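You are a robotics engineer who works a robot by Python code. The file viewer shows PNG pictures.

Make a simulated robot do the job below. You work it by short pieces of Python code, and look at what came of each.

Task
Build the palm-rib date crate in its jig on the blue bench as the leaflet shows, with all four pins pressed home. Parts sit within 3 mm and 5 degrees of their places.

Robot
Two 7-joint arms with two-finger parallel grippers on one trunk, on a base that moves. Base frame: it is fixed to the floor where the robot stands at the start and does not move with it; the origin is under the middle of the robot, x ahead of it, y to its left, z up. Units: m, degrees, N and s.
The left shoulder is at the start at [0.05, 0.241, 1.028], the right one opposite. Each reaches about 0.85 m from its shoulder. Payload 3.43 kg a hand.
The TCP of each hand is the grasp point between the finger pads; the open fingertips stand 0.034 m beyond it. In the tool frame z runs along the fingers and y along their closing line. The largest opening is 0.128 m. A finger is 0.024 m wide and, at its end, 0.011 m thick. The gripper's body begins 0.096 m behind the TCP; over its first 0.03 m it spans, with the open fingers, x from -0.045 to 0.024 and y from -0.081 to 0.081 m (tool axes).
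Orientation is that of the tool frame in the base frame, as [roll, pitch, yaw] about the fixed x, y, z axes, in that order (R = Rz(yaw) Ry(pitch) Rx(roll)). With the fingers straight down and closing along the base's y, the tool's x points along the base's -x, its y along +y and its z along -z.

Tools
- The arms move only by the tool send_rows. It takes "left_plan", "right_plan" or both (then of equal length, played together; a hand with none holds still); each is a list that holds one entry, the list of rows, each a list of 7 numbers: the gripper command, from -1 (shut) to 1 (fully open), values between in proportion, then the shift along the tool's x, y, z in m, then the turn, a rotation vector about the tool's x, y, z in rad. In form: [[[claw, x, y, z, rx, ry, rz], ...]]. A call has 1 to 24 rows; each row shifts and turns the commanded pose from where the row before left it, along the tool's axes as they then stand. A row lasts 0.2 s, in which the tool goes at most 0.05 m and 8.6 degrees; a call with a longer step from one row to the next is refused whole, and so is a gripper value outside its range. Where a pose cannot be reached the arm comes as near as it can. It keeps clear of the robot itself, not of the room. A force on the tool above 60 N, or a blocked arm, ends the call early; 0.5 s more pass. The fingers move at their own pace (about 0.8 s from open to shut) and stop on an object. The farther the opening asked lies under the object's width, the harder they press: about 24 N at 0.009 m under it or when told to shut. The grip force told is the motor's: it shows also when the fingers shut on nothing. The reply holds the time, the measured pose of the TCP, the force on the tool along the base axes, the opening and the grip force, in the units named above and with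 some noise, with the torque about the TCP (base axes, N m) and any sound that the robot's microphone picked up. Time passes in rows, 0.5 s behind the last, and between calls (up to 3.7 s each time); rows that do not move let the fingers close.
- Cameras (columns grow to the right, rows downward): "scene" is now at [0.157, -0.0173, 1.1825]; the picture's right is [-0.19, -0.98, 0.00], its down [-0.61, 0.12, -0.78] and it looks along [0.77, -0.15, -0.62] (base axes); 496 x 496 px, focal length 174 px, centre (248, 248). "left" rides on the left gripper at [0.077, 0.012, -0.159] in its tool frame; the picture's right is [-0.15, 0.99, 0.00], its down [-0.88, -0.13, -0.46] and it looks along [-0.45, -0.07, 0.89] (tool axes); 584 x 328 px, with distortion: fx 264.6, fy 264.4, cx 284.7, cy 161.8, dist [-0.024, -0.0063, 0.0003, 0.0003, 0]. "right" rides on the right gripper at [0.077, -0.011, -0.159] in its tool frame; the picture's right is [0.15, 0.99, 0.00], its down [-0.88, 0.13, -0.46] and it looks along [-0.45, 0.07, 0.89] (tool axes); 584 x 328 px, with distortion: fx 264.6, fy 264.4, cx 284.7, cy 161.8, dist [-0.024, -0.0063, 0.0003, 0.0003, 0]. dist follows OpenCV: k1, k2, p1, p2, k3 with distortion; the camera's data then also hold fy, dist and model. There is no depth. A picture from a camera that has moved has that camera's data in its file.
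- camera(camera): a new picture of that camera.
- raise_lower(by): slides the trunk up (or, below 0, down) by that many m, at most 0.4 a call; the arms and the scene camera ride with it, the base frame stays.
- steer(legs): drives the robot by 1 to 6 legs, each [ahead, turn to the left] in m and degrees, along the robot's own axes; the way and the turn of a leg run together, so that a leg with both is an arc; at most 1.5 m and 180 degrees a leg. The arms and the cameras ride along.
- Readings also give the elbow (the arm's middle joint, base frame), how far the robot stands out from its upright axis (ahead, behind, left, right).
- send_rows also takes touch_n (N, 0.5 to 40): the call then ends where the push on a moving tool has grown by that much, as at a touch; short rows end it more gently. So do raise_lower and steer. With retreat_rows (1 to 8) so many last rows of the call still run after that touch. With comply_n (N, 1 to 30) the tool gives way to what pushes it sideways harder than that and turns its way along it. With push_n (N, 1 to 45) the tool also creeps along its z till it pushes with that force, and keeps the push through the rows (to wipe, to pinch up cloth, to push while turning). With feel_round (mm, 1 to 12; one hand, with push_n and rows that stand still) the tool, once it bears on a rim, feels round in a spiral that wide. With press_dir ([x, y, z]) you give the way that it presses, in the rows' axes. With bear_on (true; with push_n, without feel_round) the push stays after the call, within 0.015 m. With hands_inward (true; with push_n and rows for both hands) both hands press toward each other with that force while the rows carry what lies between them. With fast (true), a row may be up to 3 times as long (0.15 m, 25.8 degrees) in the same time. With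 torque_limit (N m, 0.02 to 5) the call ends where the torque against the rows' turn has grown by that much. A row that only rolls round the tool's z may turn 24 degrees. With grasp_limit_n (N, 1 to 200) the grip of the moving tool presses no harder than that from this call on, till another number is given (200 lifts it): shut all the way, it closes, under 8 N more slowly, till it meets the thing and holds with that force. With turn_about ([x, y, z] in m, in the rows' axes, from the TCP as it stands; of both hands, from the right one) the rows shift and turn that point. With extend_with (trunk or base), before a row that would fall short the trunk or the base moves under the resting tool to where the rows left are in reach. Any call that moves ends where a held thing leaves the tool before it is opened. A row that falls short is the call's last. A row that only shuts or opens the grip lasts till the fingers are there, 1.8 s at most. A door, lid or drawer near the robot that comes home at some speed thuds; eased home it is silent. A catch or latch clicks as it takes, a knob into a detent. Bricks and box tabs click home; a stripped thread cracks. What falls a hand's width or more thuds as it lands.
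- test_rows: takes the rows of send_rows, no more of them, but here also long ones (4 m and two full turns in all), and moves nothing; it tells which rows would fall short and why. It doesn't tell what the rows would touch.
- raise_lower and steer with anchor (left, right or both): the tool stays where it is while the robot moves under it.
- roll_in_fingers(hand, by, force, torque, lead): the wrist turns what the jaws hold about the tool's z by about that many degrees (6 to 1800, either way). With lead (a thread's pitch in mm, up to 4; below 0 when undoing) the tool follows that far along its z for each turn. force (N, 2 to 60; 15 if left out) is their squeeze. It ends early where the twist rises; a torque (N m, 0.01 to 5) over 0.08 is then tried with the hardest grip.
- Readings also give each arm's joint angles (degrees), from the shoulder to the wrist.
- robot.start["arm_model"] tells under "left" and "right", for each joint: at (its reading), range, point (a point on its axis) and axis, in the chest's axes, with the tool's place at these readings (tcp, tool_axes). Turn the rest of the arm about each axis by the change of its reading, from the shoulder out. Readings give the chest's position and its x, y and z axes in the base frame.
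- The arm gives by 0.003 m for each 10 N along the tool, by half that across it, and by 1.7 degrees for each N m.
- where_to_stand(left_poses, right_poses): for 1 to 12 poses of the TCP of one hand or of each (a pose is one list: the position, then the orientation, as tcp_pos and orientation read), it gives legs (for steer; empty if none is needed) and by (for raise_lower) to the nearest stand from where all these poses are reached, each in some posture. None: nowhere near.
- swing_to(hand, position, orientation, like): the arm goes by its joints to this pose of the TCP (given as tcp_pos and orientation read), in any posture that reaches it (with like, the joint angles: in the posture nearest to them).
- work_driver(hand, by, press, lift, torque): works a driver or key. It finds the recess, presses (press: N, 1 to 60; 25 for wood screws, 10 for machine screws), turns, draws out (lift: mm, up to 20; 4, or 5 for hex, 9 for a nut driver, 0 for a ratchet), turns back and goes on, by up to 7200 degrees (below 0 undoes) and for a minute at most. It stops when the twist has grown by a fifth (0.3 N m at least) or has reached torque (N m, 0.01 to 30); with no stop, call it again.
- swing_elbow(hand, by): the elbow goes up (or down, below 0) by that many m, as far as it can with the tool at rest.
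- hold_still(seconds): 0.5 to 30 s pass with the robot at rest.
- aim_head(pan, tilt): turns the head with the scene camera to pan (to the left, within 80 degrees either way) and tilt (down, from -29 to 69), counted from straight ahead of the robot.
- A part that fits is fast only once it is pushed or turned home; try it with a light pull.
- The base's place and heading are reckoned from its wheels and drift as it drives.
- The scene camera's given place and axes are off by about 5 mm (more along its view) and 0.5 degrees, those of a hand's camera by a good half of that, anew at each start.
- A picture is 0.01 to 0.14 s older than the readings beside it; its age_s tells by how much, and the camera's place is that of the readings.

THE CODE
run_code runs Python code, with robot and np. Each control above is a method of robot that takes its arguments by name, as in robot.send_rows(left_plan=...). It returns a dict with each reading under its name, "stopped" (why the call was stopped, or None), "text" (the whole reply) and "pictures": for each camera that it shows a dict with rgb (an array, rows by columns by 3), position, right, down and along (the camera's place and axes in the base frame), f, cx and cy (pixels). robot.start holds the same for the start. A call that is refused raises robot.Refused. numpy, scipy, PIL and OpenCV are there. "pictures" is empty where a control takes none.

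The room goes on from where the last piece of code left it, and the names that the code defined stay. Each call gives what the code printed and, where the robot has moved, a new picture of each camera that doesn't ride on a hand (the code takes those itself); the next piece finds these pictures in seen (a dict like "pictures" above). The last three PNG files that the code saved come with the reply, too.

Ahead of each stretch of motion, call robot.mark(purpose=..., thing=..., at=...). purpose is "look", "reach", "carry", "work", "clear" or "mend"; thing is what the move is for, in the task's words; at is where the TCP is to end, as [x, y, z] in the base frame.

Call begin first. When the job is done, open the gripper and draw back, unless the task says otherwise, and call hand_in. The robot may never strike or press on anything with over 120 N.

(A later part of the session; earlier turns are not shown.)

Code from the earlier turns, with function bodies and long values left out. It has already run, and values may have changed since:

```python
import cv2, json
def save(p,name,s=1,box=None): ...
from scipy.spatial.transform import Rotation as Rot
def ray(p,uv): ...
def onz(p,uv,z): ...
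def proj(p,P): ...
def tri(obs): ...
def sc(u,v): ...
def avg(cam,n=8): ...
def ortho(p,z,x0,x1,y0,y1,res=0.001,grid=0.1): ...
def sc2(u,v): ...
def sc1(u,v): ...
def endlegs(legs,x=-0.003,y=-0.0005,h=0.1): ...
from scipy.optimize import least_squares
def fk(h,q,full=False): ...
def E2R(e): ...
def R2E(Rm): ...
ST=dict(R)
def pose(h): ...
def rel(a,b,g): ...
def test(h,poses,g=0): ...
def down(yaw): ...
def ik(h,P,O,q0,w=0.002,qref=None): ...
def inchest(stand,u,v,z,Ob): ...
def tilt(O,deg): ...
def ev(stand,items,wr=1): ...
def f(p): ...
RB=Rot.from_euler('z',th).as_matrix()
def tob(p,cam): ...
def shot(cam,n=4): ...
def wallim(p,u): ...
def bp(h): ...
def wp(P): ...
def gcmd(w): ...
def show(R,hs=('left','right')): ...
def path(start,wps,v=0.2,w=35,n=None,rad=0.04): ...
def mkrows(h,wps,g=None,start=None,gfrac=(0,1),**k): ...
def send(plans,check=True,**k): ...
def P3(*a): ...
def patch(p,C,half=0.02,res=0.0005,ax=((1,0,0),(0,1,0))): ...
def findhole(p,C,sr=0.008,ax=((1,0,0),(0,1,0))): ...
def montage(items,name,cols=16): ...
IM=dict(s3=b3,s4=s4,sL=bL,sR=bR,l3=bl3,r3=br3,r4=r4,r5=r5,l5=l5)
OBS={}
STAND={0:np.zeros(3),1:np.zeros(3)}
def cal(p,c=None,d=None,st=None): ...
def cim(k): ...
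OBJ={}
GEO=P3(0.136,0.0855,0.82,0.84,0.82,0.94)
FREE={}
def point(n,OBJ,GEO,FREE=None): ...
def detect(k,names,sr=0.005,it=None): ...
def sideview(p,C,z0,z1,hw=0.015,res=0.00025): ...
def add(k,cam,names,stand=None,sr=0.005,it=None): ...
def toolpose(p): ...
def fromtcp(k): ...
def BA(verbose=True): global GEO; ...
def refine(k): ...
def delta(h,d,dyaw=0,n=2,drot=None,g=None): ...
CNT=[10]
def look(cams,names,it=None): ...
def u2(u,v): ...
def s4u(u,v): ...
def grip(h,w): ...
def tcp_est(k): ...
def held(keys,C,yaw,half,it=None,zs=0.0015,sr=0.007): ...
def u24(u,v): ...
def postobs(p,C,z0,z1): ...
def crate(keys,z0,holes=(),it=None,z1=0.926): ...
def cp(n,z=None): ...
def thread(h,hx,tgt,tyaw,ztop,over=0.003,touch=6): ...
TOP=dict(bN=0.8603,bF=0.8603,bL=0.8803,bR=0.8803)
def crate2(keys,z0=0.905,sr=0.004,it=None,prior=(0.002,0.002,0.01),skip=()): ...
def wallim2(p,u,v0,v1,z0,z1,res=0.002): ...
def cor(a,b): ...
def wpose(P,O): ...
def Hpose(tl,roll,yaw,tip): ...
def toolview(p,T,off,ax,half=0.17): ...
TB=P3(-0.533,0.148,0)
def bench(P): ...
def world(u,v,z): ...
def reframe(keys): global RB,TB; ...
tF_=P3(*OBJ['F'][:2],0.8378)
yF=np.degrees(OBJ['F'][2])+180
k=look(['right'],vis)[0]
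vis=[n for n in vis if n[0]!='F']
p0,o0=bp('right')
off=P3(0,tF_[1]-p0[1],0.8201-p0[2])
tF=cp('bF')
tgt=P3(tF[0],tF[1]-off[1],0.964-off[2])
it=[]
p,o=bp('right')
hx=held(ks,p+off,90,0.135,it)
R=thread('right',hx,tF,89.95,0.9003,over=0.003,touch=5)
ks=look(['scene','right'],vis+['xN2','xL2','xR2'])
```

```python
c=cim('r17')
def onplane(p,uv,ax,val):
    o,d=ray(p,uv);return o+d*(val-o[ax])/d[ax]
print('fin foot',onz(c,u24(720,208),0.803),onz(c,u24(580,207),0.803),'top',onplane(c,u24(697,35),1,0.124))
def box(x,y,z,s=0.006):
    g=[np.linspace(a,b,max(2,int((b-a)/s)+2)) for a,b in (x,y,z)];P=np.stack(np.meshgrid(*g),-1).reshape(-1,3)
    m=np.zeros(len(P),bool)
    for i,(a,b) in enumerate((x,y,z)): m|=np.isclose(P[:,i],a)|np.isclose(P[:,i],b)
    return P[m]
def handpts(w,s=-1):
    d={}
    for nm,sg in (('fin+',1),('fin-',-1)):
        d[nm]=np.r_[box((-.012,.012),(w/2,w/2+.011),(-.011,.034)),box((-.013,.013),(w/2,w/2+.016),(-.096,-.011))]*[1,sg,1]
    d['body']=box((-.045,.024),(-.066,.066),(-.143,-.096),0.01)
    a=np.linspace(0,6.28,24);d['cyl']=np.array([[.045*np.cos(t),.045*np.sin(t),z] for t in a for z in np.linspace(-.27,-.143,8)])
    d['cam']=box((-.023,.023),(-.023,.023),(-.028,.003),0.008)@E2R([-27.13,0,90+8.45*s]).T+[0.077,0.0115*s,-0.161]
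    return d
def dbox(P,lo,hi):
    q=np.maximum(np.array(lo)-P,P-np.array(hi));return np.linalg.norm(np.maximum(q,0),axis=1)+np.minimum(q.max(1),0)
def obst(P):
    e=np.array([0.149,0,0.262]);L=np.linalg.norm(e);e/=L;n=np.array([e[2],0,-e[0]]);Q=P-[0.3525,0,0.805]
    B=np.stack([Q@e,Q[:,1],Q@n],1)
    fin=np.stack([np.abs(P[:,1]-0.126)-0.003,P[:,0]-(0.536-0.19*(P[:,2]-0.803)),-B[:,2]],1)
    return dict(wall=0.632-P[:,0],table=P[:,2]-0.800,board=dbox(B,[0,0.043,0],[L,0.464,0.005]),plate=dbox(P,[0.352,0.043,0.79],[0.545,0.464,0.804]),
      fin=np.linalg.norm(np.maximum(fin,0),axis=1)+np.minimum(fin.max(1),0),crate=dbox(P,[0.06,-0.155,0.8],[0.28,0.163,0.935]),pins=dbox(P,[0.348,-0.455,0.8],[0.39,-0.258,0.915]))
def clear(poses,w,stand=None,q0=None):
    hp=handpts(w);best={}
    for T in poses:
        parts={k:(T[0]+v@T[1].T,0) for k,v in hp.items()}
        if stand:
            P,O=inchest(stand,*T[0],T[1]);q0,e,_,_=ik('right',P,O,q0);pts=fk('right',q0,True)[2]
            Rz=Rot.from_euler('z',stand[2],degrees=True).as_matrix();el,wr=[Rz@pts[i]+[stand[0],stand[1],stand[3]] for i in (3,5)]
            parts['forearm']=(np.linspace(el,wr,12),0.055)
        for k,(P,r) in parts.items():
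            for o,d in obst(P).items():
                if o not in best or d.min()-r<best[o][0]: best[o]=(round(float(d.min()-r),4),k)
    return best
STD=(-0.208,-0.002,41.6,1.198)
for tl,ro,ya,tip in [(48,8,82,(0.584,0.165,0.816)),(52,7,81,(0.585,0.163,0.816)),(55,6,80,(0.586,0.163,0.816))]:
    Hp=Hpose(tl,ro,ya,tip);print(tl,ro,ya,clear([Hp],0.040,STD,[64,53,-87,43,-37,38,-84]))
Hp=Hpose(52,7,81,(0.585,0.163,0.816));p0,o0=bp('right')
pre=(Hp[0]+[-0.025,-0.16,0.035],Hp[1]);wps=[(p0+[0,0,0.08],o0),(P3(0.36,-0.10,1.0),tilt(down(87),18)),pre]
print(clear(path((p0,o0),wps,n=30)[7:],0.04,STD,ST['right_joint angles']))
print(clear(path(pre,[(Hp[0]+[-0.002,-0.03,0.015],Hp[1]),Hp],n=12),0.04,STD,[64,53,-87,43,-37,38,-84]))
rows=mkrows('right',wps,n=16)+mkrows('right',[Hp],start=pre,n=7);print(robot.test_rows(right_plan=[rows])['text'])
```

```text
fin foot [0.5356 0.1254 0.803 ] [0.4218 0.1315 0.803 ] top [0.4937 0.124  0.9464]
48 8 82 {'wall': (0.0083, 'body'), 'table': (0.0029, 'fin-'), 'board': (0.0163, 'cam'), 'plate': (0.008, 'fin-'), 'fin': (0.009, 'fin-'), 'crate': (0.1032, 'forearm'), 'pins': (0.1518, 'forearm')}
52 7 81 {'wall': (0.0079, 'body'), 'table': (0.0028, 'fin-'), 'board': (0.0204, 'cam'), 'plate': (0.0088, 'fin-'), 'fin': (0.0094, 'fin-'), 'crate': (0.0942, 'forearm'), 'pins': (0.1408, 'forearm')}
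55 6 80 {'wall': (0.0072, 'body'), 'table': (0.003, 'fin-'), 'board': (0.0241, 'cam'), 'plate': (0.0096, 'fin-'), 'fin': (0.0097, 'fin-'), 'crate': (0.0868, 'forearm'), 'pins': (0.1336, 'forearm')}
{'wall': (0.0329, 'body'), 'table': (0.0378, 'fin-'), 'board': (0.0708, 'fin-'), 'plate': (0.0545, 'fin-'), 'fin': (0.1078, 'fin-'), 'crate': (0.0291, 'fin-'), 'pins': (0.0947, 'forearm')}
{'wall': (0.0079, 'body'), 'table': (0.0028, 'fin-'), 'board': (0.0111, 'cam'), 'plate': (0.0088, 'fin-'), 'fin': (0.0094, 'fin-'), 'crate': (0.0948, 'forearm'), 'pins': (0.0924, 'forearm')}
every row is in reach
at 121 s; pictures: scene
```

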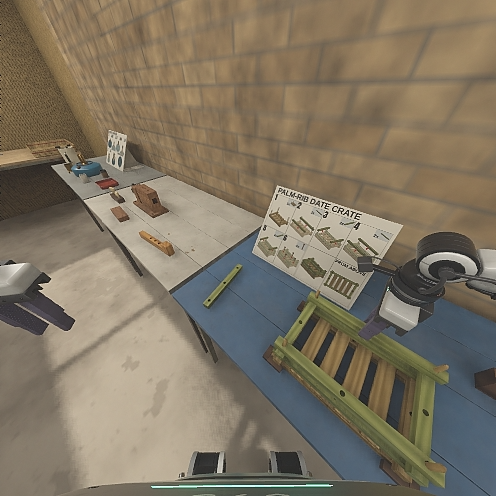

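```python
robot.mark(purpose='clear',thing='fourth long rib',at=wp(p0+[0,0,0.08]))
R=send({'right':[grip('right',0.040)]},check=False)
robot.mark(purpose='reach',thing='short rib behind the leaflet',at=wp(Hp[0]))
pre=(Hp[0]+[-0.015,-0.13,0.025],Hp[1]);wps[-1]=pre
R=send({'right':mkrows('right',wps,v=0.17,rad=0.05)})
FREE.clear();TOP['bF']=0.9003
it=[];ks=look(['scene','right'],vis,it);print(tcp_est(ks[1])[0],pre[0]);save(IM[ks[1]],'r.png',2.4);kH1=ks[1];montage(it,'m.png')
CR,ho=crate2(ks[:1],0.91)
```

```text
right t 121.1 P [0.257  0.0011 0.919 ] E [179.6    0.    89.74] F [ 0.6 -0.4  0.1] T [ 0.02 -0.01 -0.01] gap 0.0394 0.1 q [79.5, 73.1, -87.4, 126.2, -97.2, 85.9, 5.0]
stopped: None chest z 1.1987 {'left_mean force': [-0.16, -0.27, -0.47], 'right_mean force': [-0.87, 0.84, -0.79], "right joints allow a turn about the tool's z of": [160.0, -170.0]}
right t 124.9 P [0.5609 0.0067 0.8629] E [168.8  -51.5   89.84] F [ 0.2  0.  -1. ] T [ 0.03 -0.01  0.01] gap 0.0394 0.0 q [61.7, 67.4, -87.1, 54.2, -23.8, 42.9, -96.4]
stopped: None chest z 1.1988 {"right joints allow a turn about the tool's z of": [290.0, -80.0]}
 refine s34 3 dev [ 0.1  0.2  0.  -0.3  0.2 -0.1] res 0.5
 refine r34 1 dev [ 0.7  0.7  0.3 -0.5  0.4  0.2] res 0.2
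[0.562  0.0069 0.8646] [0.5633 0.0069 0.8618]
crate [0.17   0.0033] -0.06 sd [0.3 0.3 2.3] ['s34bNL', 's34bNR', 's34bFL', 's34bFR'] res [-0.1 -0.5  0.3 -0. ]
    s34 bN [0.0853 0.0041 0.9003] [0.2 0.7]
    s34 bF [0.2553 0.0031 0.9003] [ 0.3 -0. ]
    s34 bL [0.1701 0.1379 0.8803] [-0.1 -0.5]
    s34 bR [ 0.1699 -0.1318  0.8803] [ 0.1 -0. ]
at 125 s; pictures: scene, r.png, m.png
```

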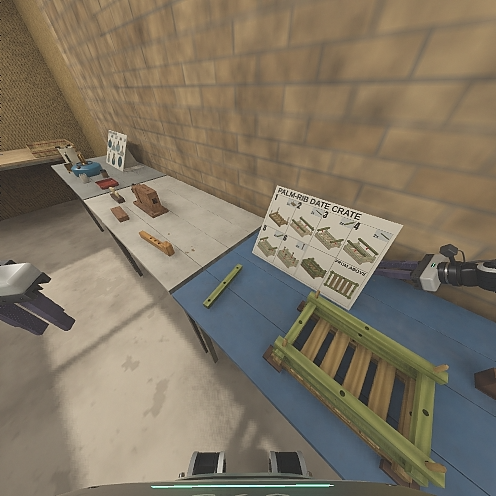

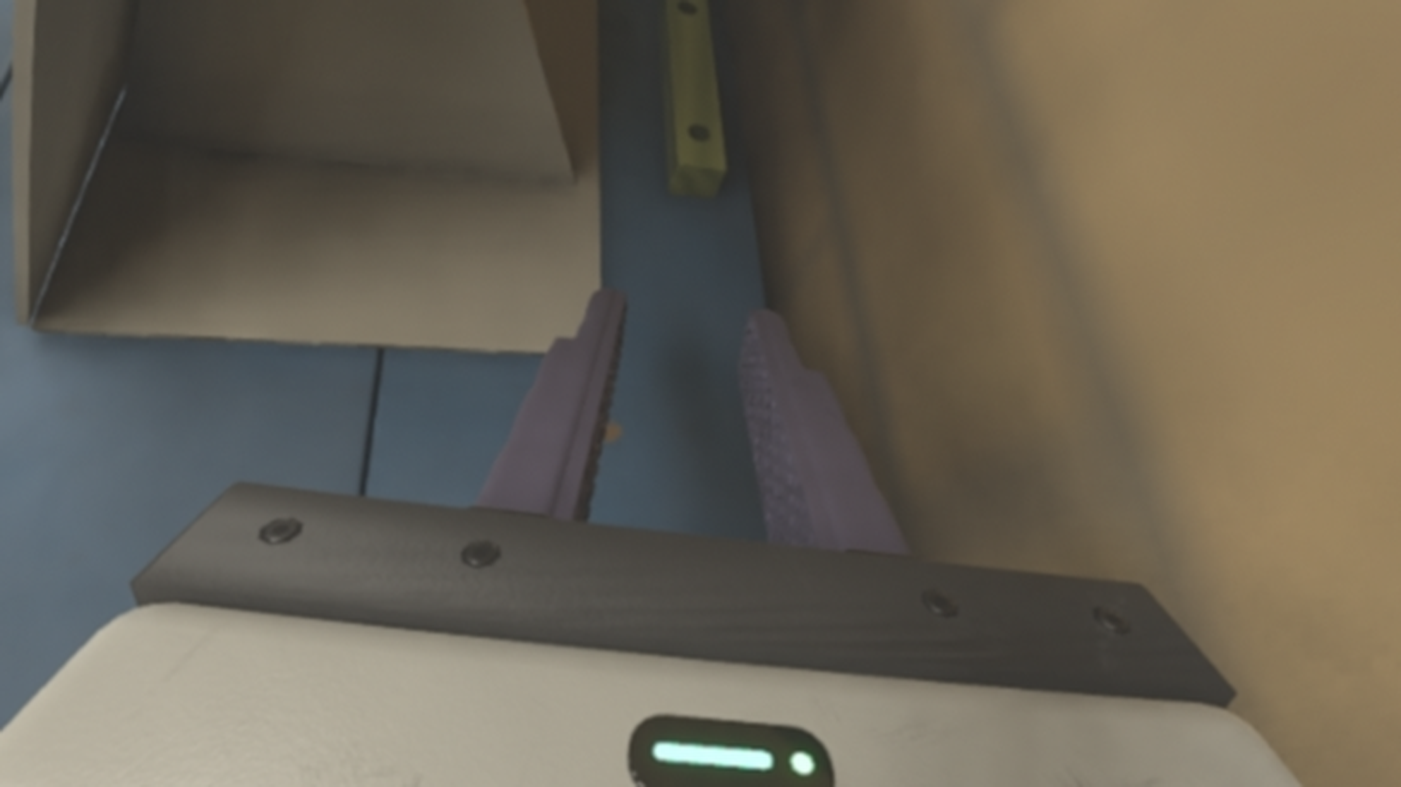

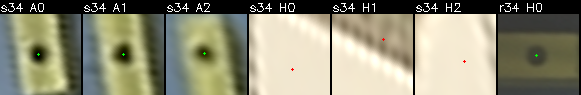

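```python
c2=cim(kH1);c=cim('r17')
print('fin foot',tri([(c2,u24(577,183)),(c,u24(720,208))]),'edge',onplane(c2,u24(524,0),1,0.124))
print('plate',onz(c2,u24(601,280),0.803),onz(c2,u24(598,10),0.803),'back edge',onz(c2,u24(765,300),0.8),onz(c2,u24(735,60),0.8))
us=np.arange(0.618,0.65,0.002);print(us)
for a,b,bx in [(kH1,'r17',(0.0,0.2,0.815,0.98)),('r31','r17',(-0.2,-0.05,0.82,0.96)),('r31','s4',(-0.3,-0.05,0.82,0.96)),('r31','r30',(-0.3,-0.05,0.82,0.96))]:
    print(a,b,[cor(wallim2(cim(a),u,*bx),wallim2(cim(b),u,*bx)) for u in us])
def wallrgb(p,u):
    im,_,_=patch(p,P3(u,-0.03,0.93),0.25,0.001,ax=((0,0,1),(0,1,0)));return np.clip((im[100:400]-40)*2.2,0,255).astype(np.uint8)
montage([(k,wallrgb(cim(k),0.632)) for k in (kH1,'r17','r31','s4','r30','sR')],'m.png',3)
```

```text
fin foot (array([0.5365, 0.1284, 0.8008]), [0.0005, 0.0005]) edge [0.5121 0.124  0.8876]
plate [0.5461 0.0773 0.803 ] [0.5464 0.2442 0.803 ] back edge [0.6193 0.0753 0.8   ] [0.6209 0.2272 0.8   ]
[0.618 0.62  0.622 0.624 0.626 0.628 0.63  0.632 0.634 0.636 0.638 0.64
 0.642 0.644 0.646 0.648 0.65 ]
r34 r17 [0.38, 0.49, 0.58, 0.62, 0.63, 0.63, 0.63, 0.64, 0.67, 0.7, 0.76, 0.8, 0.81, 0.8, 0.76, 0.68, 0.61]
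r31 r17 [0.25, 0.24, 0.26, 0.26, 0.27, 0.28, 0.27, 0.26, 0.25, 0.27, 0.27, 0.27, 0.27, 0.24, 0.22, 0.24, 0.28]
r31 s4 [0.03, 0.04, 0.07, 0.09, 0.12, 0.13, 0.14, 0.14, 0.12, 0.12, 0.09, 0.07, 0.05, 0.02, -0.02, -0.05, -0.07]
r31 r30 [-0.12, -0.14, -0.14, -0.15, -0.17, -0.19, -0.21, -0.24, -0.24, -0.25, -0.25, -0.25, -0.27, -0.3, -0.33, -0.33, -0.32]
at 125 s; pictures: m.png
```

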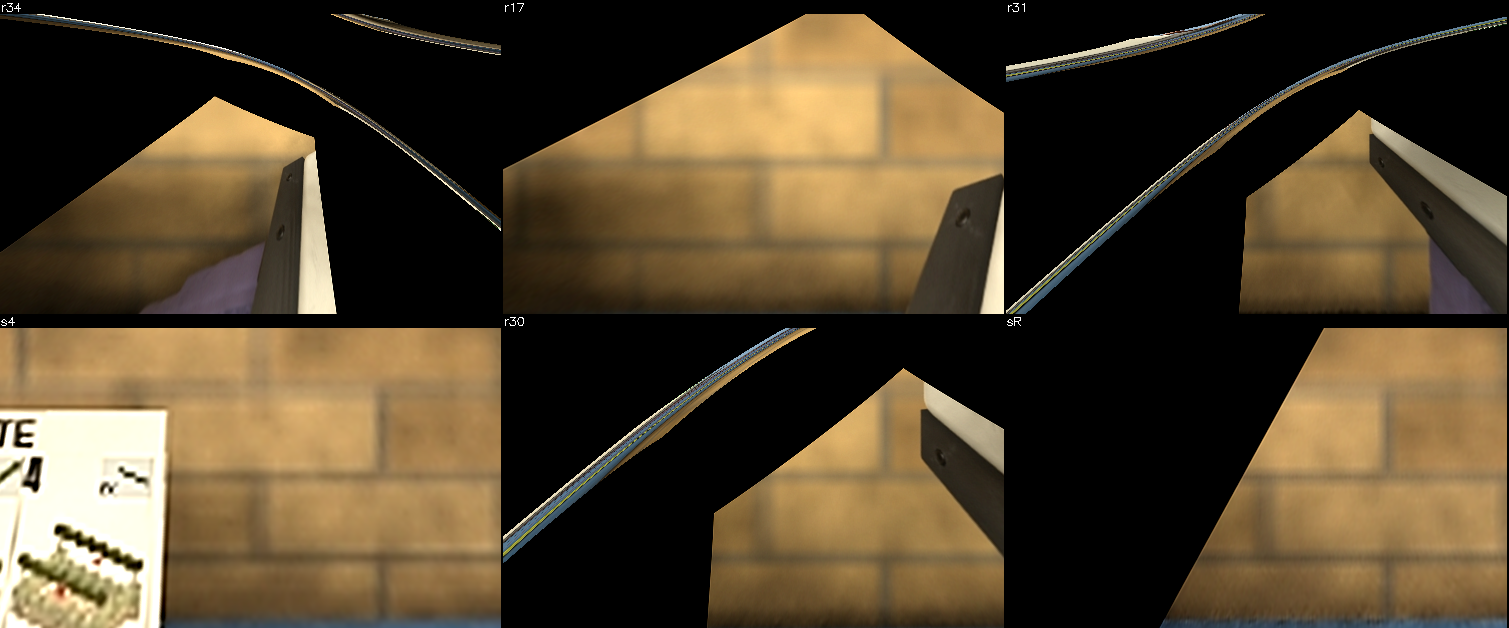

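```python
Hp=Hpose(52,7,81,(0.585,0.163,0.8165))
a=(Hp[0]+[-0.001,-0.012,0.016],Hp[1])
print(clear(path(bp('right'),[a,Hp],n=12),0.045))
R=send({'right':mkrows('right',[a],g=gcmd(0.045),gfrac=(0,0.1),n=16)},touch_n=4)
k=look(['right'],vis)[0];print(tcp_est(k)[0],a[0]);save(IM[k],'r.png',2.4);kH2=k
r=findhole(cim(k),point('H0',OBJ,GEO),0.006);print(r['P'],r['ok'],point('H0',OBJ,GEO))
```

```text
{'wall': (0.0079, 'body'), 'table': (0.003, 'fin-'), 'board': (0.0083, 'cam'), 'plate': (0.0065, 'fin-'), 'fin': (0.0069, 'fin-'), 'crate': (0.1887, 'body'), 'pins': (0.1301, 'cyl')}
right t 130.2 P [0.5789 0.1272 0.8521] E [168.8  -51.5   89.84] F [-0.4 -0.5 -0.1] T [-0.03 -0.02 -0.02] gap 0.0445 0.1 q [66.3, 48.1, -88.3, 38.1, -29.2, 41.4, -90.1]
stopped: None chest z 1.1988 {"right joints allow a turn about the tool's z of": [280.0, -90.0]}
 refine r35 2 dev [ 0.  -0.5 -0.1  0.2 -0.5 -1.1] res 1.8
[0.5791 0.1254 0.8532] [0.5773 0.1249 0.8533]
[0.588  0.1484 0.8201] False [0.5892 0.1489 0.8201]
at 130 s; pictures: scene, r.png
```

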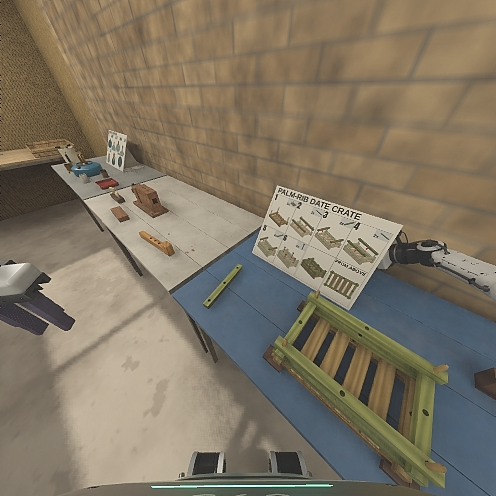

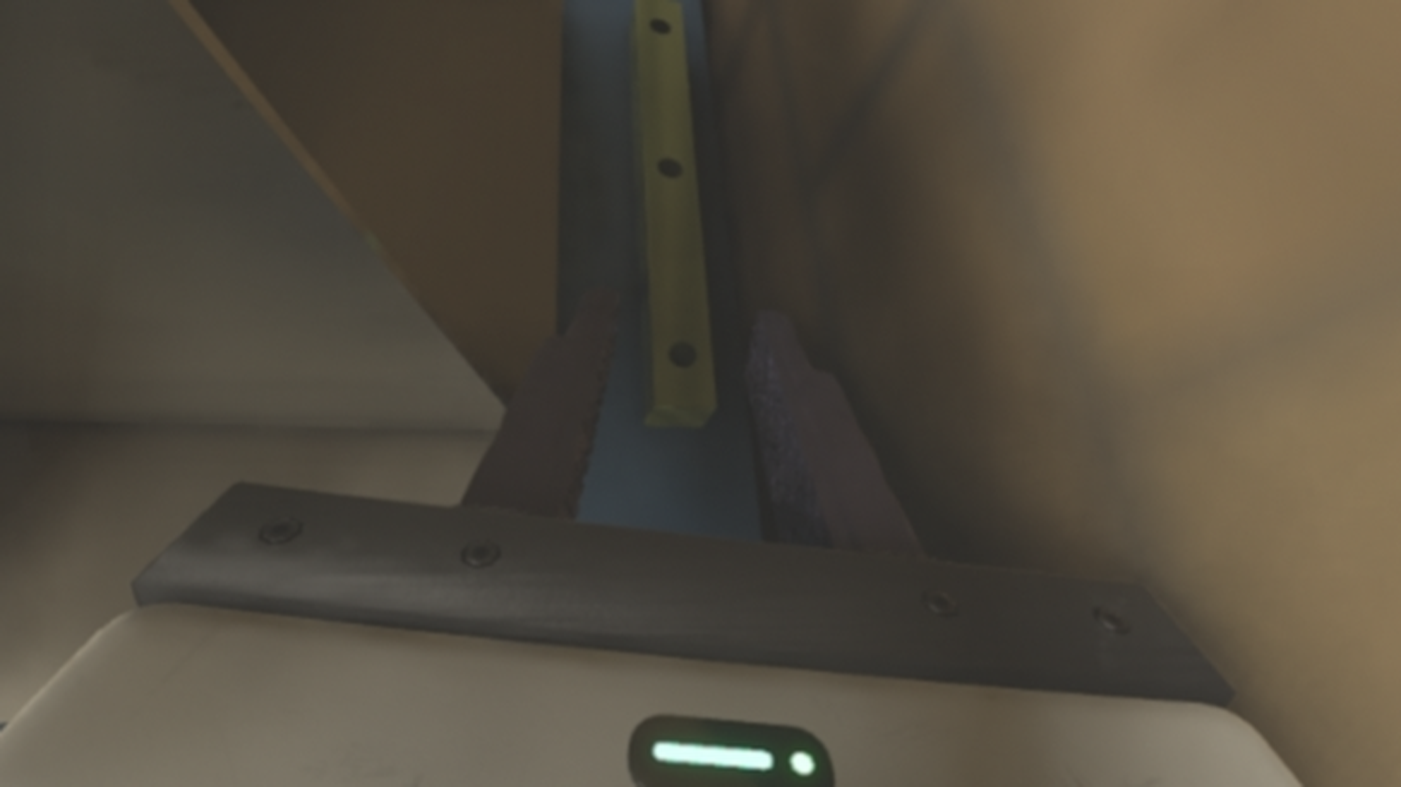

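```python
R=send({'right':delta('right',[-0.0012,0.0115,-0.0157],0,n=5)},touch_n=3)
if not R['stopped']:
    R=send({'right':delta('right',[-0.004,0,0],0,n=4,g=gcmd(0.020))+[[-1,0,0,0,0,0,0]]})
vis=[n for n in vis if n[0]!='H']
k=look(['right'],vis)[0];print(tcp_est(k)[0],Hp[0]);save(IM[k],'r.png',2.4);kH3=k
```

```text
right t 131.7 P [0.5776 0.1371 0.8377] E [168.8  -51.5   89.84] F [ 0.1 -0.3 -0.2] T [-0.01 -0.    0.01] gap 0.0445 0.1 q [64.6, 44.6, -87.0, 33.5, -28.5, 41.9, -92.2]
stopped: None chest z 1.1988 {"right joints allow a turn about the tool's z of": [280.0, -80.0]}
right t 133.4 P [0.575  0.1347 0.8364] E [168.8  -51.7   89.74] F [-0.4  0.3  0.2] T [-0.03  0.01 -0.04] gap 0.0215 23.8 q [64.3, 45.9, -87.1, 36.2, -28.7, 40.5, -91.6]
stopped: None chest z 1.1988 {"right joints allow a turn about the tool's z of": [280.0, -80.0]}
[0.5747 0.1348 0.8362] [0.5783 0.1369 0.8373]
at 133 s; pictures: scene, r.png
```

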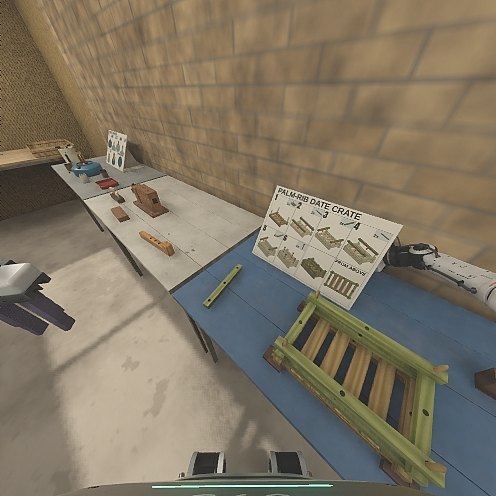

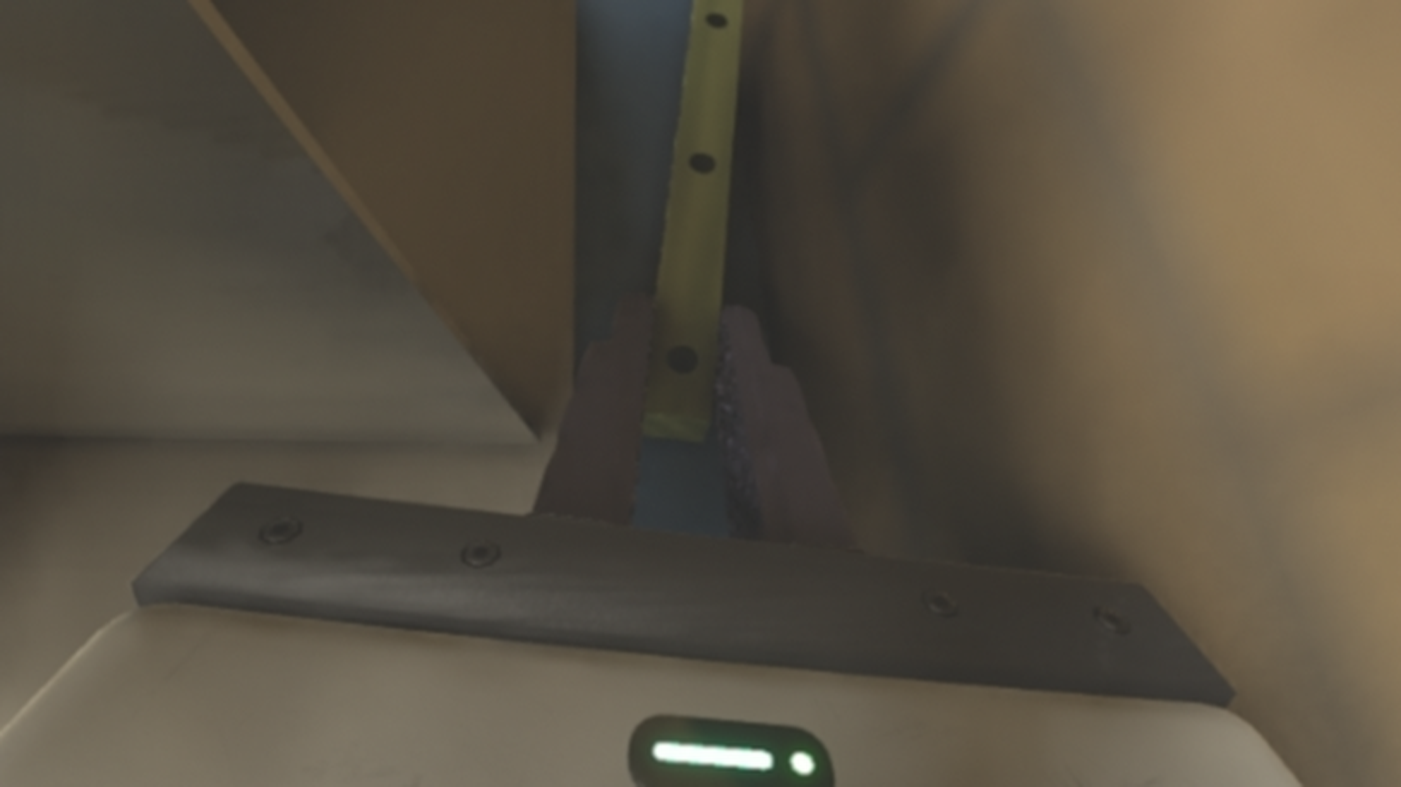

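```python
p0,o0=bp('right');tip0=p0+0.034*o0[:,2];print(tip0)
Sd=Hpose(52,0,85,(0.487,-0.173,tip0[2]-0.0013))
wps=[(p0+[0,-0.012,0.014],o0),(p0+[-0.008,-0.11,0.018],o0),Hpose(52,4,80,(0.545,-0.08,tip0[2]+0.022)),(Sd[0]+[0,0,0.012],Sd[1])]
pp=path((p0,o0),wps,v=0.1);print(len(pp),clear(pp,0.022,STD,ST['right_joint angles']))
ax=np.array([np.cos(np.radians(81)),np.sin(np.radians(81)),0]);rib=(np.linspace(P3(0.5795,0.148,0.811)-0.02*ax,P3(0.5795,0.148,0.811)+0.19*ax,22)-p0)@o0
print({k:round(min(float(obst(T[0]+rib@T[1].T)[k].min()) for T in pp)-0.012,4) for k in ('wall','board','plate','fin','pins')})
robot.mark(purpose='carry',thing='short rib behind the leaflet',at=wp(Sd[0]))
rows=mkrows('right',wps,v=0.1);print(robot.test_rows(right_plan=[rows[:24]])['text'])
```

```text
[0.5817 0.1608 0.8157]
20 {'wall': (0.0113, 'body'), 'table': (0.0091, 'fin-'), 'board': (0.0107, 'cam'), 'plate': (0.0159, 'fin-'), 'fin': (0.0172, 'fin-'), 'crate': (0.0986, 'forearm'), 'pins': (0.0167, 'body')}
{'wall': 0.0108, 'board': 0.1111, 'plate': 0.0096, 'fin': 0.0309, 'pins': 0.095}
every row is in reach
at 133 s; pictures: scene
```

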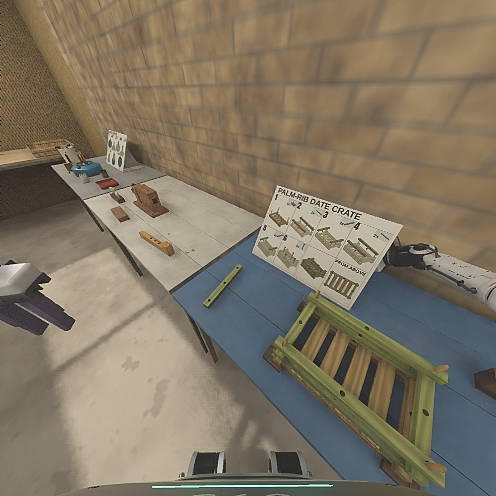

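```python
R=send({'right':mkrows('right',wps[:2],v=0.08)})
k=look(['right'],vis)[0];save(IM[k],'r.png',2.4)
a=IM[kH3]['rgb'].astype(np.float32)[...,1];b=IM[k]['rgb'].astype(np.float32)[...,1]
m=cv2.matchTemplate(b[45:95,280:306],a[60:76,285:301],cv2.TM_CCOEFF_NORMED);loc=np.unravel_index(m.argmax(),m.shape);print(m.max(),loc)
assert not R['stopped'] and abs(loc[0]-15)<=2
R=send({'right':mkrows('right',wps[2:],v=0.11)})
ks=look(['scene','right'],vis);save(IM[ks[1]],'r2.png',2.4);print(tcp_est(ks[1])[0],Sd[0])
```

```text
right t 135.6 P [0.5653 0.0249 0.8547] E [168.6  -51.4   89.74] F [ 0.2  0.8 -0.7] T [-0.07  0.01  0.  ] gap 0.0215 23.1 q [61.5, 63.6, -87.1, 50.5, -23.6, 42.6, -96.8]
stopped: None chest z 1.1978 {"right joints allow a turn about the tool's z of": [290.0, -80.0]}
0.96774054 (np.int64(15), np.int64(5))
right t 138.7 P [ 0.4853 -0.1972  0.8454] E [-179.6   -51.9    84.74] F [-0.2  0.7 -0.9] T [-0.09 -0.   -0.01] gap 0.0215 23.6 q [39.8, 82.9, -83.2, 48.2, -4.0, 67.7, -117.4]
stopped: None chest z 1.1978 {"right joints allow a turn about the tool's z of": [290.0, -50.0]}
 refine s38 3 dev [ 0.2  0.2 -0.1 -0.2  0.2 -0.2] res 0.4
[ 0.4852 -0.1988  0.8457] [ 0.4847 -0.1997  0.8354]
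at 139 s; pictures: scene, r.png, r2.png
```

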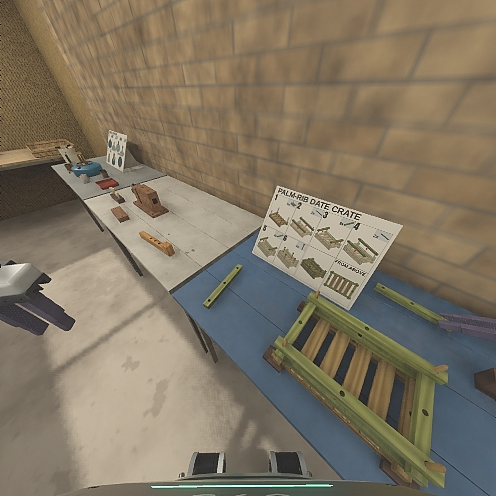

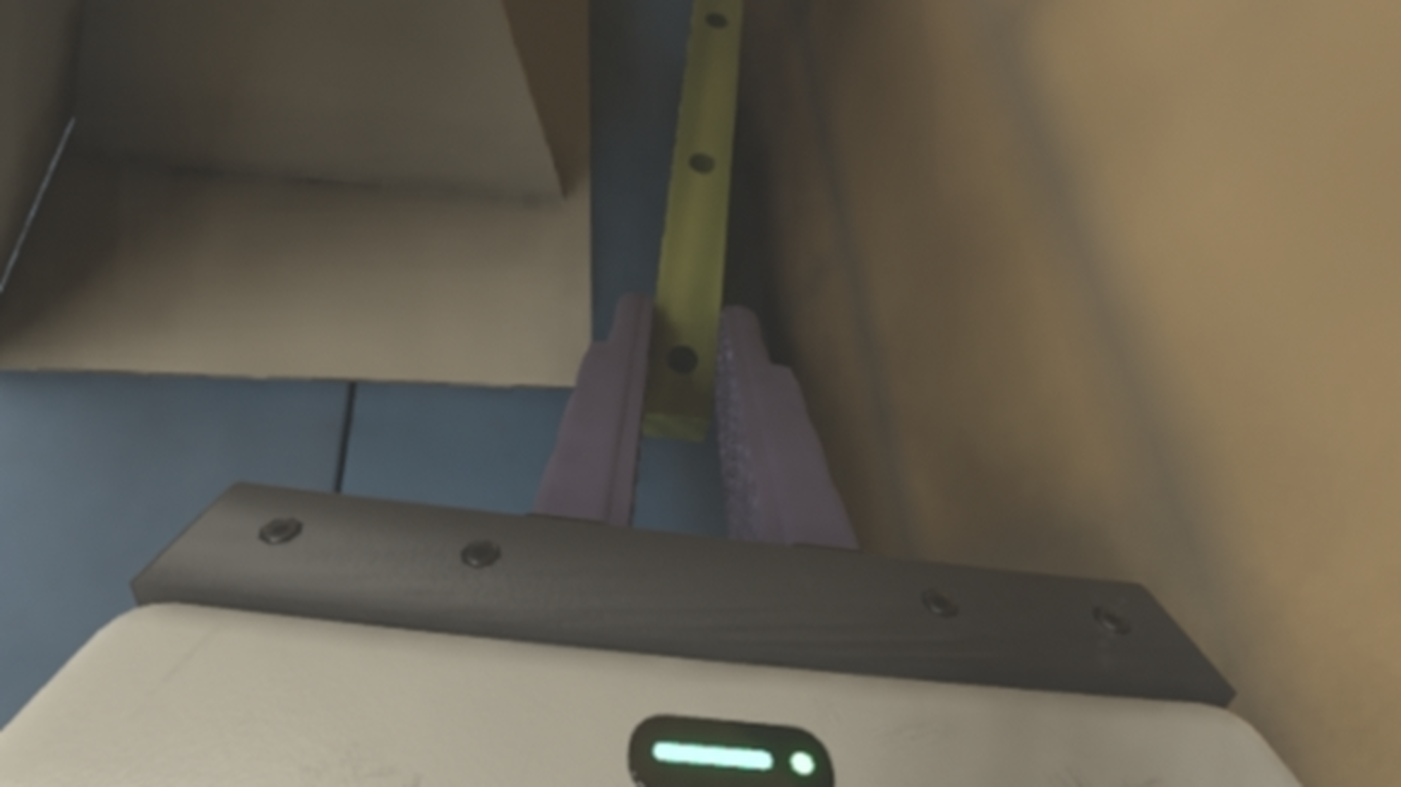

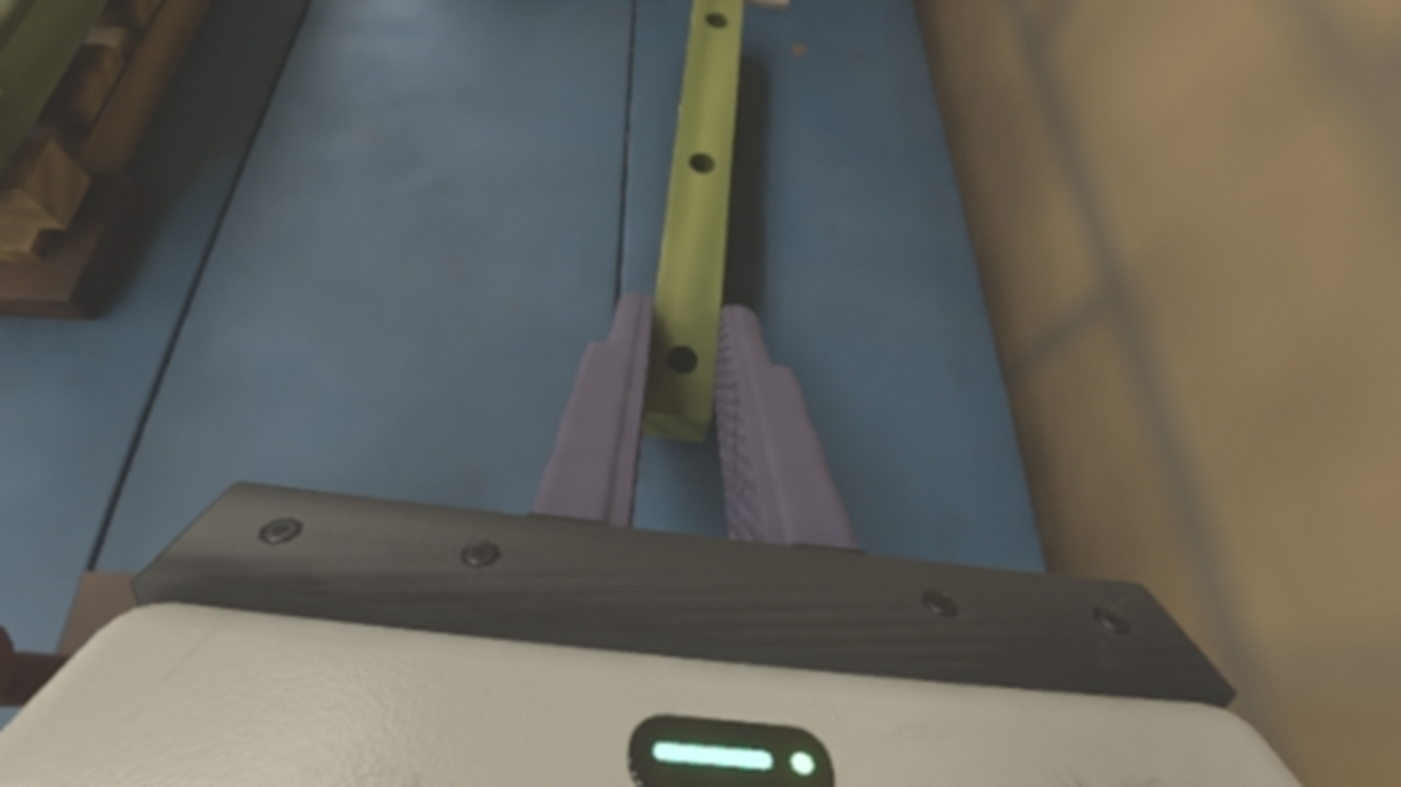

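```python
R=send({'right':delta('right',[0,0,-0.0112],0,n=4)},touch_n=3)
R=send({'right':[grip('right',0.044)]},check=False)
ks=look(['scene','right'],vis)
hx=held(ks,P3(0.494,-0.10,0.8201),84.7,0.085,zs=0.0003,sr=0.009)
tH=P3(hx[0],hx[1],0.8378);yH=np.degrees(hx[3]);p0,o0=bp('right')
wps=[(P3(tH[0]-0.004,tH[1]-0.05,0.868),tilt(down(yH),26)),(tH+[0,0,0.016],down(yH))]
print(clear(path((p0,o0),wps+[(tH,down(yH))],n=20),0.044,STD,ST['right_joint angles']))
robot.mark(purpose='reach',thing='third short rib',at=wp(tH))
R=send({'right':mkrows('right',wps,v=0.1,w=30)})
k=look(['right'],vis)[0];save(IM[k],'r.png',2);print(tcp_est(k)[0],tH);hx2=held([k],hx[:3],yH,0.085,zs=0.0003)
```

```text
right t 139.8 P [ 0.486  -0.1989  0.8358] E [-179.8   -51.9    84.74] F [-0.2  0.6 -0.3] T [ 0.07 -0.03  0.01] gap 0.0215 23.4 q [38.7, 80.8, -83.3, 44.9, -2.9, 68.9, -118.7]
stopped: None chest z 1.1978 {"right joints allow a turn about the tool's z of": [290.0, -50.0]}
right t 140.6 P [ 0.486  -0.1987  0.8357] E [-179.8   -51.9    84.74] F [-0.6  0.  -0.5] T [-0.02  0.03  0.  ] gap 0.0443 0.0 q [38.7, 80.7, -83.3, 44.9, -2.9, 68.9, -118.7]
stopped: None chest z 1.1978 {'left_mean force': [-0.13, 0.27, 0.14], 'right_mean force': [-0.07, 0.04, 0.21], "right joints allow a turn about the tool's z of": [290.0, -50.0]}
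 refine s39 3 dev [ 0.2  0.2 -0.1 -0.2  0.2 -0.2] res 0.4
held [ 0.4946 -0.1017  0.82  ] yaw 85.17 pitch -0.13 sd [0.2 0.3 0.3] [0.11 0.17] [('s39', 1), ('s39', 2), ('r39', 0), ('r39', 1), ('r39', 2)] res px [-0.2 -0.4  0.2  0.1 -0.  -0.  -0.  -0.1  0.  -0. ]
{'wall': (0.0696, 'body'), 'table': (0.0038, 'fin-'), 'board': (0.0343, 'cam'), 'plate': (0.13, 'fin-'), 'fin': (0.1131, 'cam'), 'crate': (0.1439, 'body'), 'pins': (0.0182, 'body')}
right t 143.3 P [ 0.4933 -0.1033  0.8533] E [-179.8    -0.3    85.14] F [-0.2  0.4  0.7] T [-0.    0.02  0.04] gap 0.0443 0.1 q [72.3, 69.8, -85.6, 70.6, -91.4, 76.4, -43.1]
stopped: None chest z 1.1969 {"right joints allow a turn about the tool's z of": [210.0, -130.0]}
[ 0.4959 -0.1021  0.8536] [ 0.4946 -0.1017  0.8378]
held [ 0.496  -0.1013  0.82  ] yaw 85.04 pitch -0.00 sd [0.6 0.2 0.3] [0.42 0.46] [('r40', 1), ('r40', 2)] res px [ 0.   0.1 -0.  -0. ]
at 143 s; pictures: scene, r.png
```

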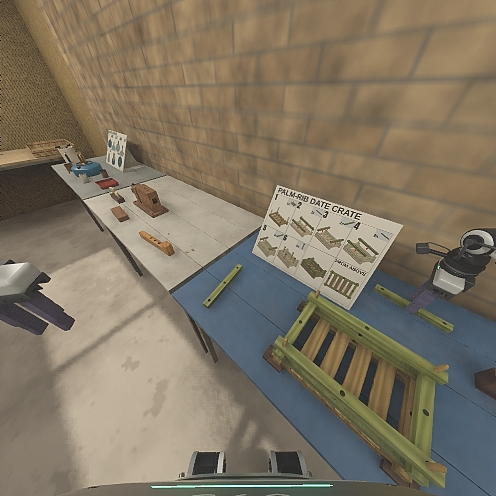

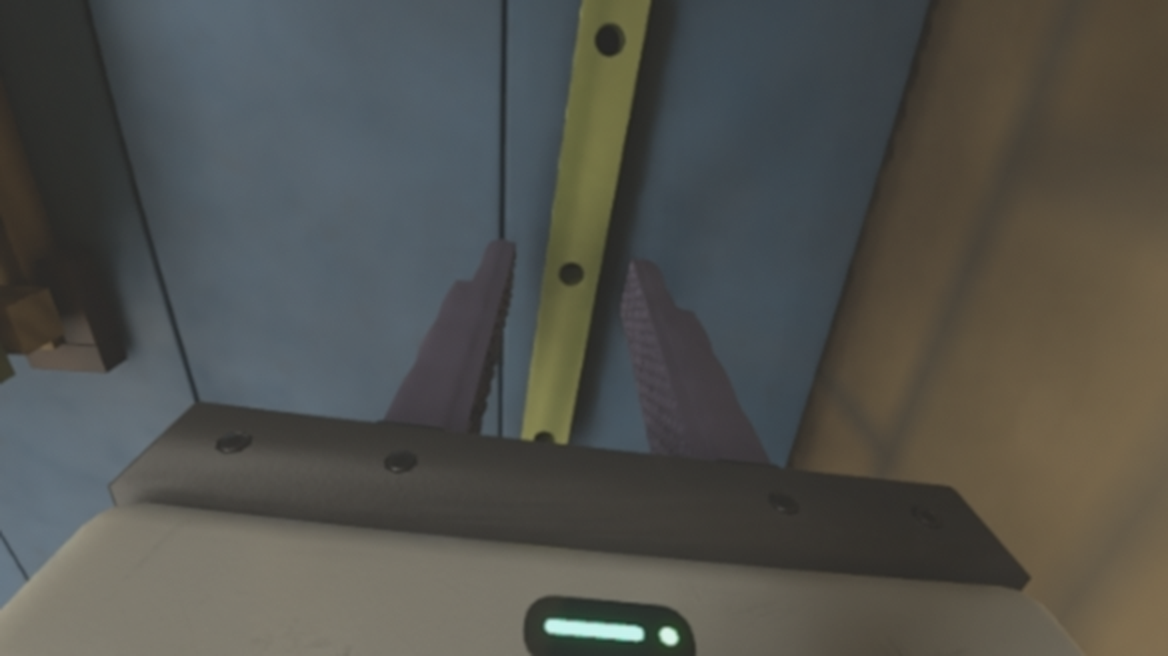

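```python
R=send({'right':delta('right',[-0.0003,0.0005,-0.016],0,n=3)+[[-1,0,0,0,0,0,0]]});assert 0.019<R['right_finger_gap']<0.024
p0,o0=bp('right');zoff=0.8201-p0[2];print(zoff)
for k,n,P in ho: FREE['x'+n[1]+'3']=P
tR=cp('bR')
robot.mark(purpose='carry',thing='third short rib',at=wp([tR[0],tR[1],0.938]))
R=send({'right':mkrows('right',[(p0+[-0.003,0,0.05],o0),(P3(0.37,-0.11,1.0),down(125))],v=0.16,rad=0.04)})
R=robot.steer(legs=[[0.025,-41.6]],anchor='right');show(R);print(R['robot x, y, heading'],bench([*R['robot x, y, heading'][:2],0]))
CNT[0]+=1;it=[];ks=[c[0]+str(CNT[0]) for c in ('scene','left','right')]
for k,c in zip(ks,('scene','left','right')): add(k,c,vis+list(FREE),sr=0.012,it=it)
montage(it,'m.png');reframe(ks)
```

```text
right t 144.8 P [ 0.4946 -0.1024  0.839 ] E [-179.9    -0.2    85.34] F [-1.2 -0.5  0.3] T [-0.01  0.03  0.01] gap 0.0212 24.4 q [70.4, 69.1, -85.9, 69.5, -91.2, 74.1, -43.5]
stopped: None chest z 1.1969 {"right joints allow a turn about the tool's z of": [210.0, -130.0]}
-0.018899999999999917
right t 147.0 P [ 0.3714 -0.1098  0.9984] E [-179.9     0.1   125.14] F [ 0.2  0.4 -0.7] T [-0.01 -0.01  0.  ] gap 0.0212 23.6 q [82.7, 88.2, -75.6, 109.0, -87.9, 96.9, -62.8]
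stopped: None chest z 1.1969 {"right joints allow a turn about the tool's z of": [230.0, -110.0]}
left t 153.5 P [0.1426 0.4288 0.9902] E [ 179.8     0.3  -169.56] F [-0.6 -0.4 -0.2] T [ 0.01 -0.01  0.  ] gap 0.0421 0.1 q [112.9, 90.4, -107.4, 120.8, 92.4, -94.8, 40.1]
right t 153.5 P [ 0.3724 -0.1001  0.9981] E [179.9    0.2  126.14] F [-0.2  0.9 -1.1] T [-0.02 -0.   -0.03] gap 0.0212 24.0 q [88.5, 19.6, -80.3, 69.7, -94.8, 98.0, -75.7]
stopped: None chest z 1.198 {}
[0.3192, -0.198, -8.4] [-0.1853  0.0051  0.    ]
reframe [-0.0006  0.     -0.0031] res px [ 0.1  0.2 -0.   0.2 -0.   0.1  0.3 -0.   0.1  0.1  0.3  0.1  0.2  0.1
  0.1  0.   0.5  0.1  0.3  0.  -0.1  0.3]
at 154 s; pictures: scene, m.png
```

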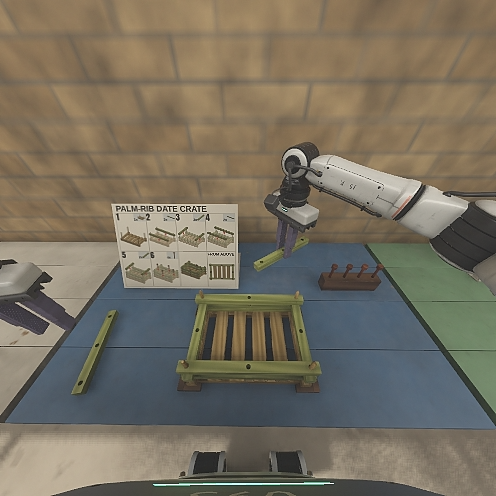

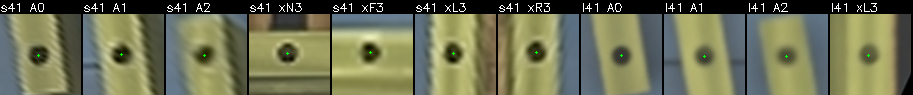

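```python
refine(ks[0]);CR,ho=crate2(ks[:1],0.93)
tR=cp('bR');tgt=P3(tR[0],tR[1],0.982)
R=send({'right':mkrows('right',[(P3(tgt[0]+0.02,tgt[1]+0.003,0.998),down(177)),(tgt,down(179.95))],v=0.16,rad=0.04)})
it=[];ks=look(['scene','left','right'],vis+list(FREE))
p,o=bp('right');print(tcp_est(ks[2])[0]);hx=held(ks,p+[0,0,-0.0185],180,0.085,it);print('target',tR)
save(IM[ks[2]],'r.png',2);montage(it,'m.png',10)
```

```text
refine s41 7 dev [ 0.8 -0.1 -0.2 -0.2 -0.3 -0.4] res 0.4
crate [0.1702 0.0034] -0.11 sd [0.4 0.4 3.4] [] res []
    s41 bN [0.0851 0.0043 0.9003] [-0.1  0.8]
    s41 bF [0.2555 0.003  0.9003] [ 0.4 -0.2]
    s41 bL [0.1701 0.1382 0.8803] [-0.3 -0.3]
    s41 bR [ 0.1701 -0.1318  0.8803] [ 0.1 -0. ]
right t 155.9 P [ 0.17   -0.1331  0.9817] E [-180.     -0.1  -179.84] F [-0.3 -0.2 -0.8] T [ 0.01 -0.01  0.  ] gap 0.0212 24.0 q [83.2, 41.7, -78.6, 123.9, -90.4, 98.6, -97.8]
stopped: None chest z 1.198 {"right joints allow a turn about the tool's z of": [270.0, -70.0]}
 refine s42 7 dev [ 0.8 -0.1 -0.4 -0.1 -0.1 -0.3] res 0.4
 refine l42 4 dev [ 0.5  0.2 -0.7  0.  -0.  -0.4] res 0.7
 refine r42 3 dev [-1.7 -0.8 -0.   0.2 -0.  -1. ] res 0.4
[ 0.1692 -0.133   0.9814]
held [ 0.1679 -0.1336  0.9632] yaw 180.01 pitch -0.00 sd [0.6 1.8 1.5] [1.13 0.46] [('s42', 2)] res px [-0. -0.]
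target [ 0.1699 -0.1317  0.8403]
at 156 s; pictures: scene, r.png, m.png
```

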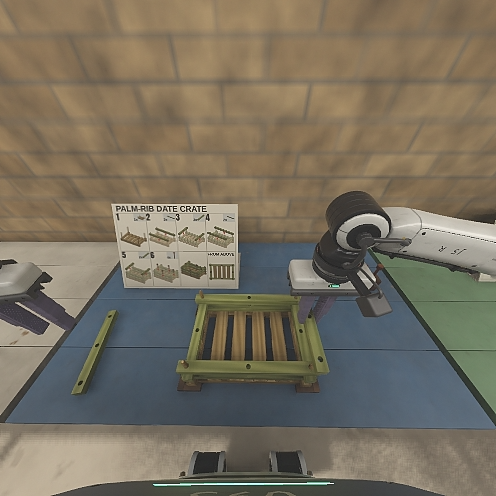

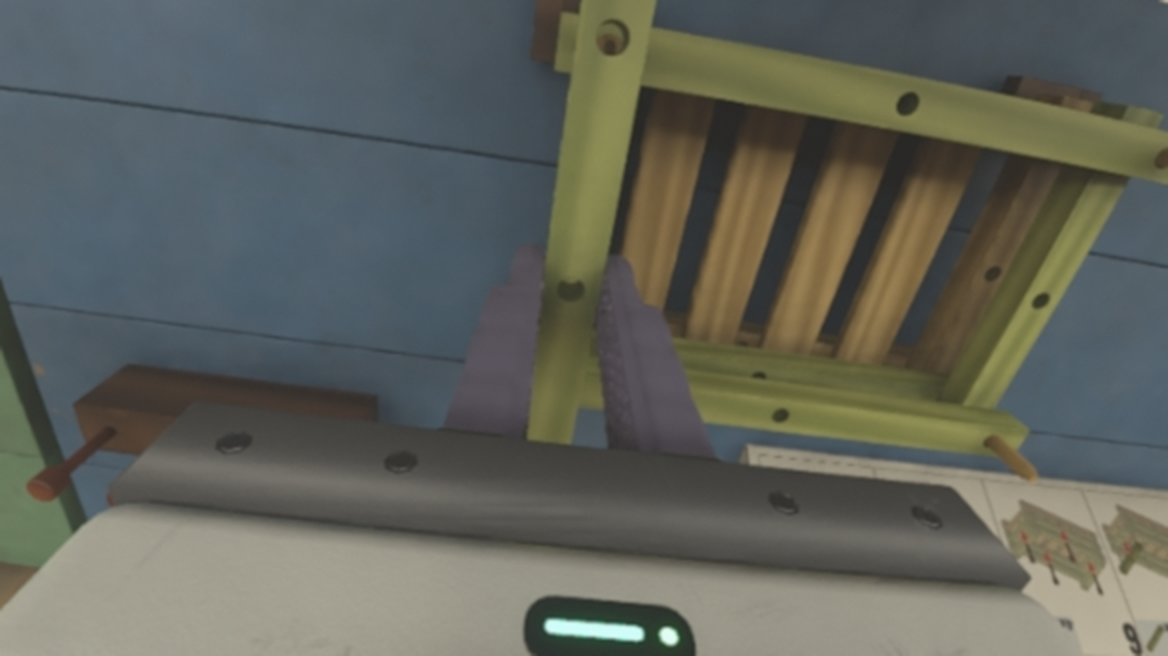

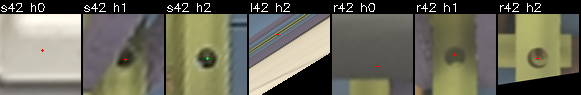

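```python
c=cim(ks[2]);a=onz(c,u2(612.5,38),0.9632);b=onz(c,u2(551.5,438),0.9632);m=onz(c,u2(571,290),0.9632);yy=np.degrees(np.arctan2(a[1]-b[1],a[0]-b[0]))%360;print(a,m,b,yy,R2E(tcp_est(ks[2])[1]))
assert abs(yy-180.2)<0.6 and np.linalg.norm(a[:2]-[0.0829,-0.1336])<0.0015
hx[3]=np.radians((yy+180.3)/2);n_=(a[:2]+[0.0829,-0.1336])/2;hx[:2]=n_-0.085*np.array([np.cos(hx[3]),np.sin(hx[3])])
R=thread('right',hx,tR,179.9,0.9203,over=0.003,touch=5)
ks=look(['scene','right'],vis+['xN3','xF3','xL3']);print(tcp_est(ks[1])[0]);save(IM[ks[1]],'r.png',2);save(IM[ks[0]],'s.png',7,(160,280,335,400))
```

```text
[ 0.0833 -0.133   0.9632] [ 0.1689 -0.1329  0.9632] [ 0.24   -0.1307  0.9632] 180.81019895263645 [-179.9778   -0.0892 -179.8047]
Traceback (most recent call last):
  File "code65", line 3, in <module>
    assert abs(yy-180.2)<0.6 and np.linalg.norm(a[:2]-[0.0829,-0.1336])<0.0015
           ^^^^^^^^^^^^^^^^^^^^^^^^^^^^^^^^^^^^^^^^^^^^^^^^^^^^^^^^^^^^^^^^^^^
AssertionError
at 156 s; pictures: none, as the robot has not moved
```

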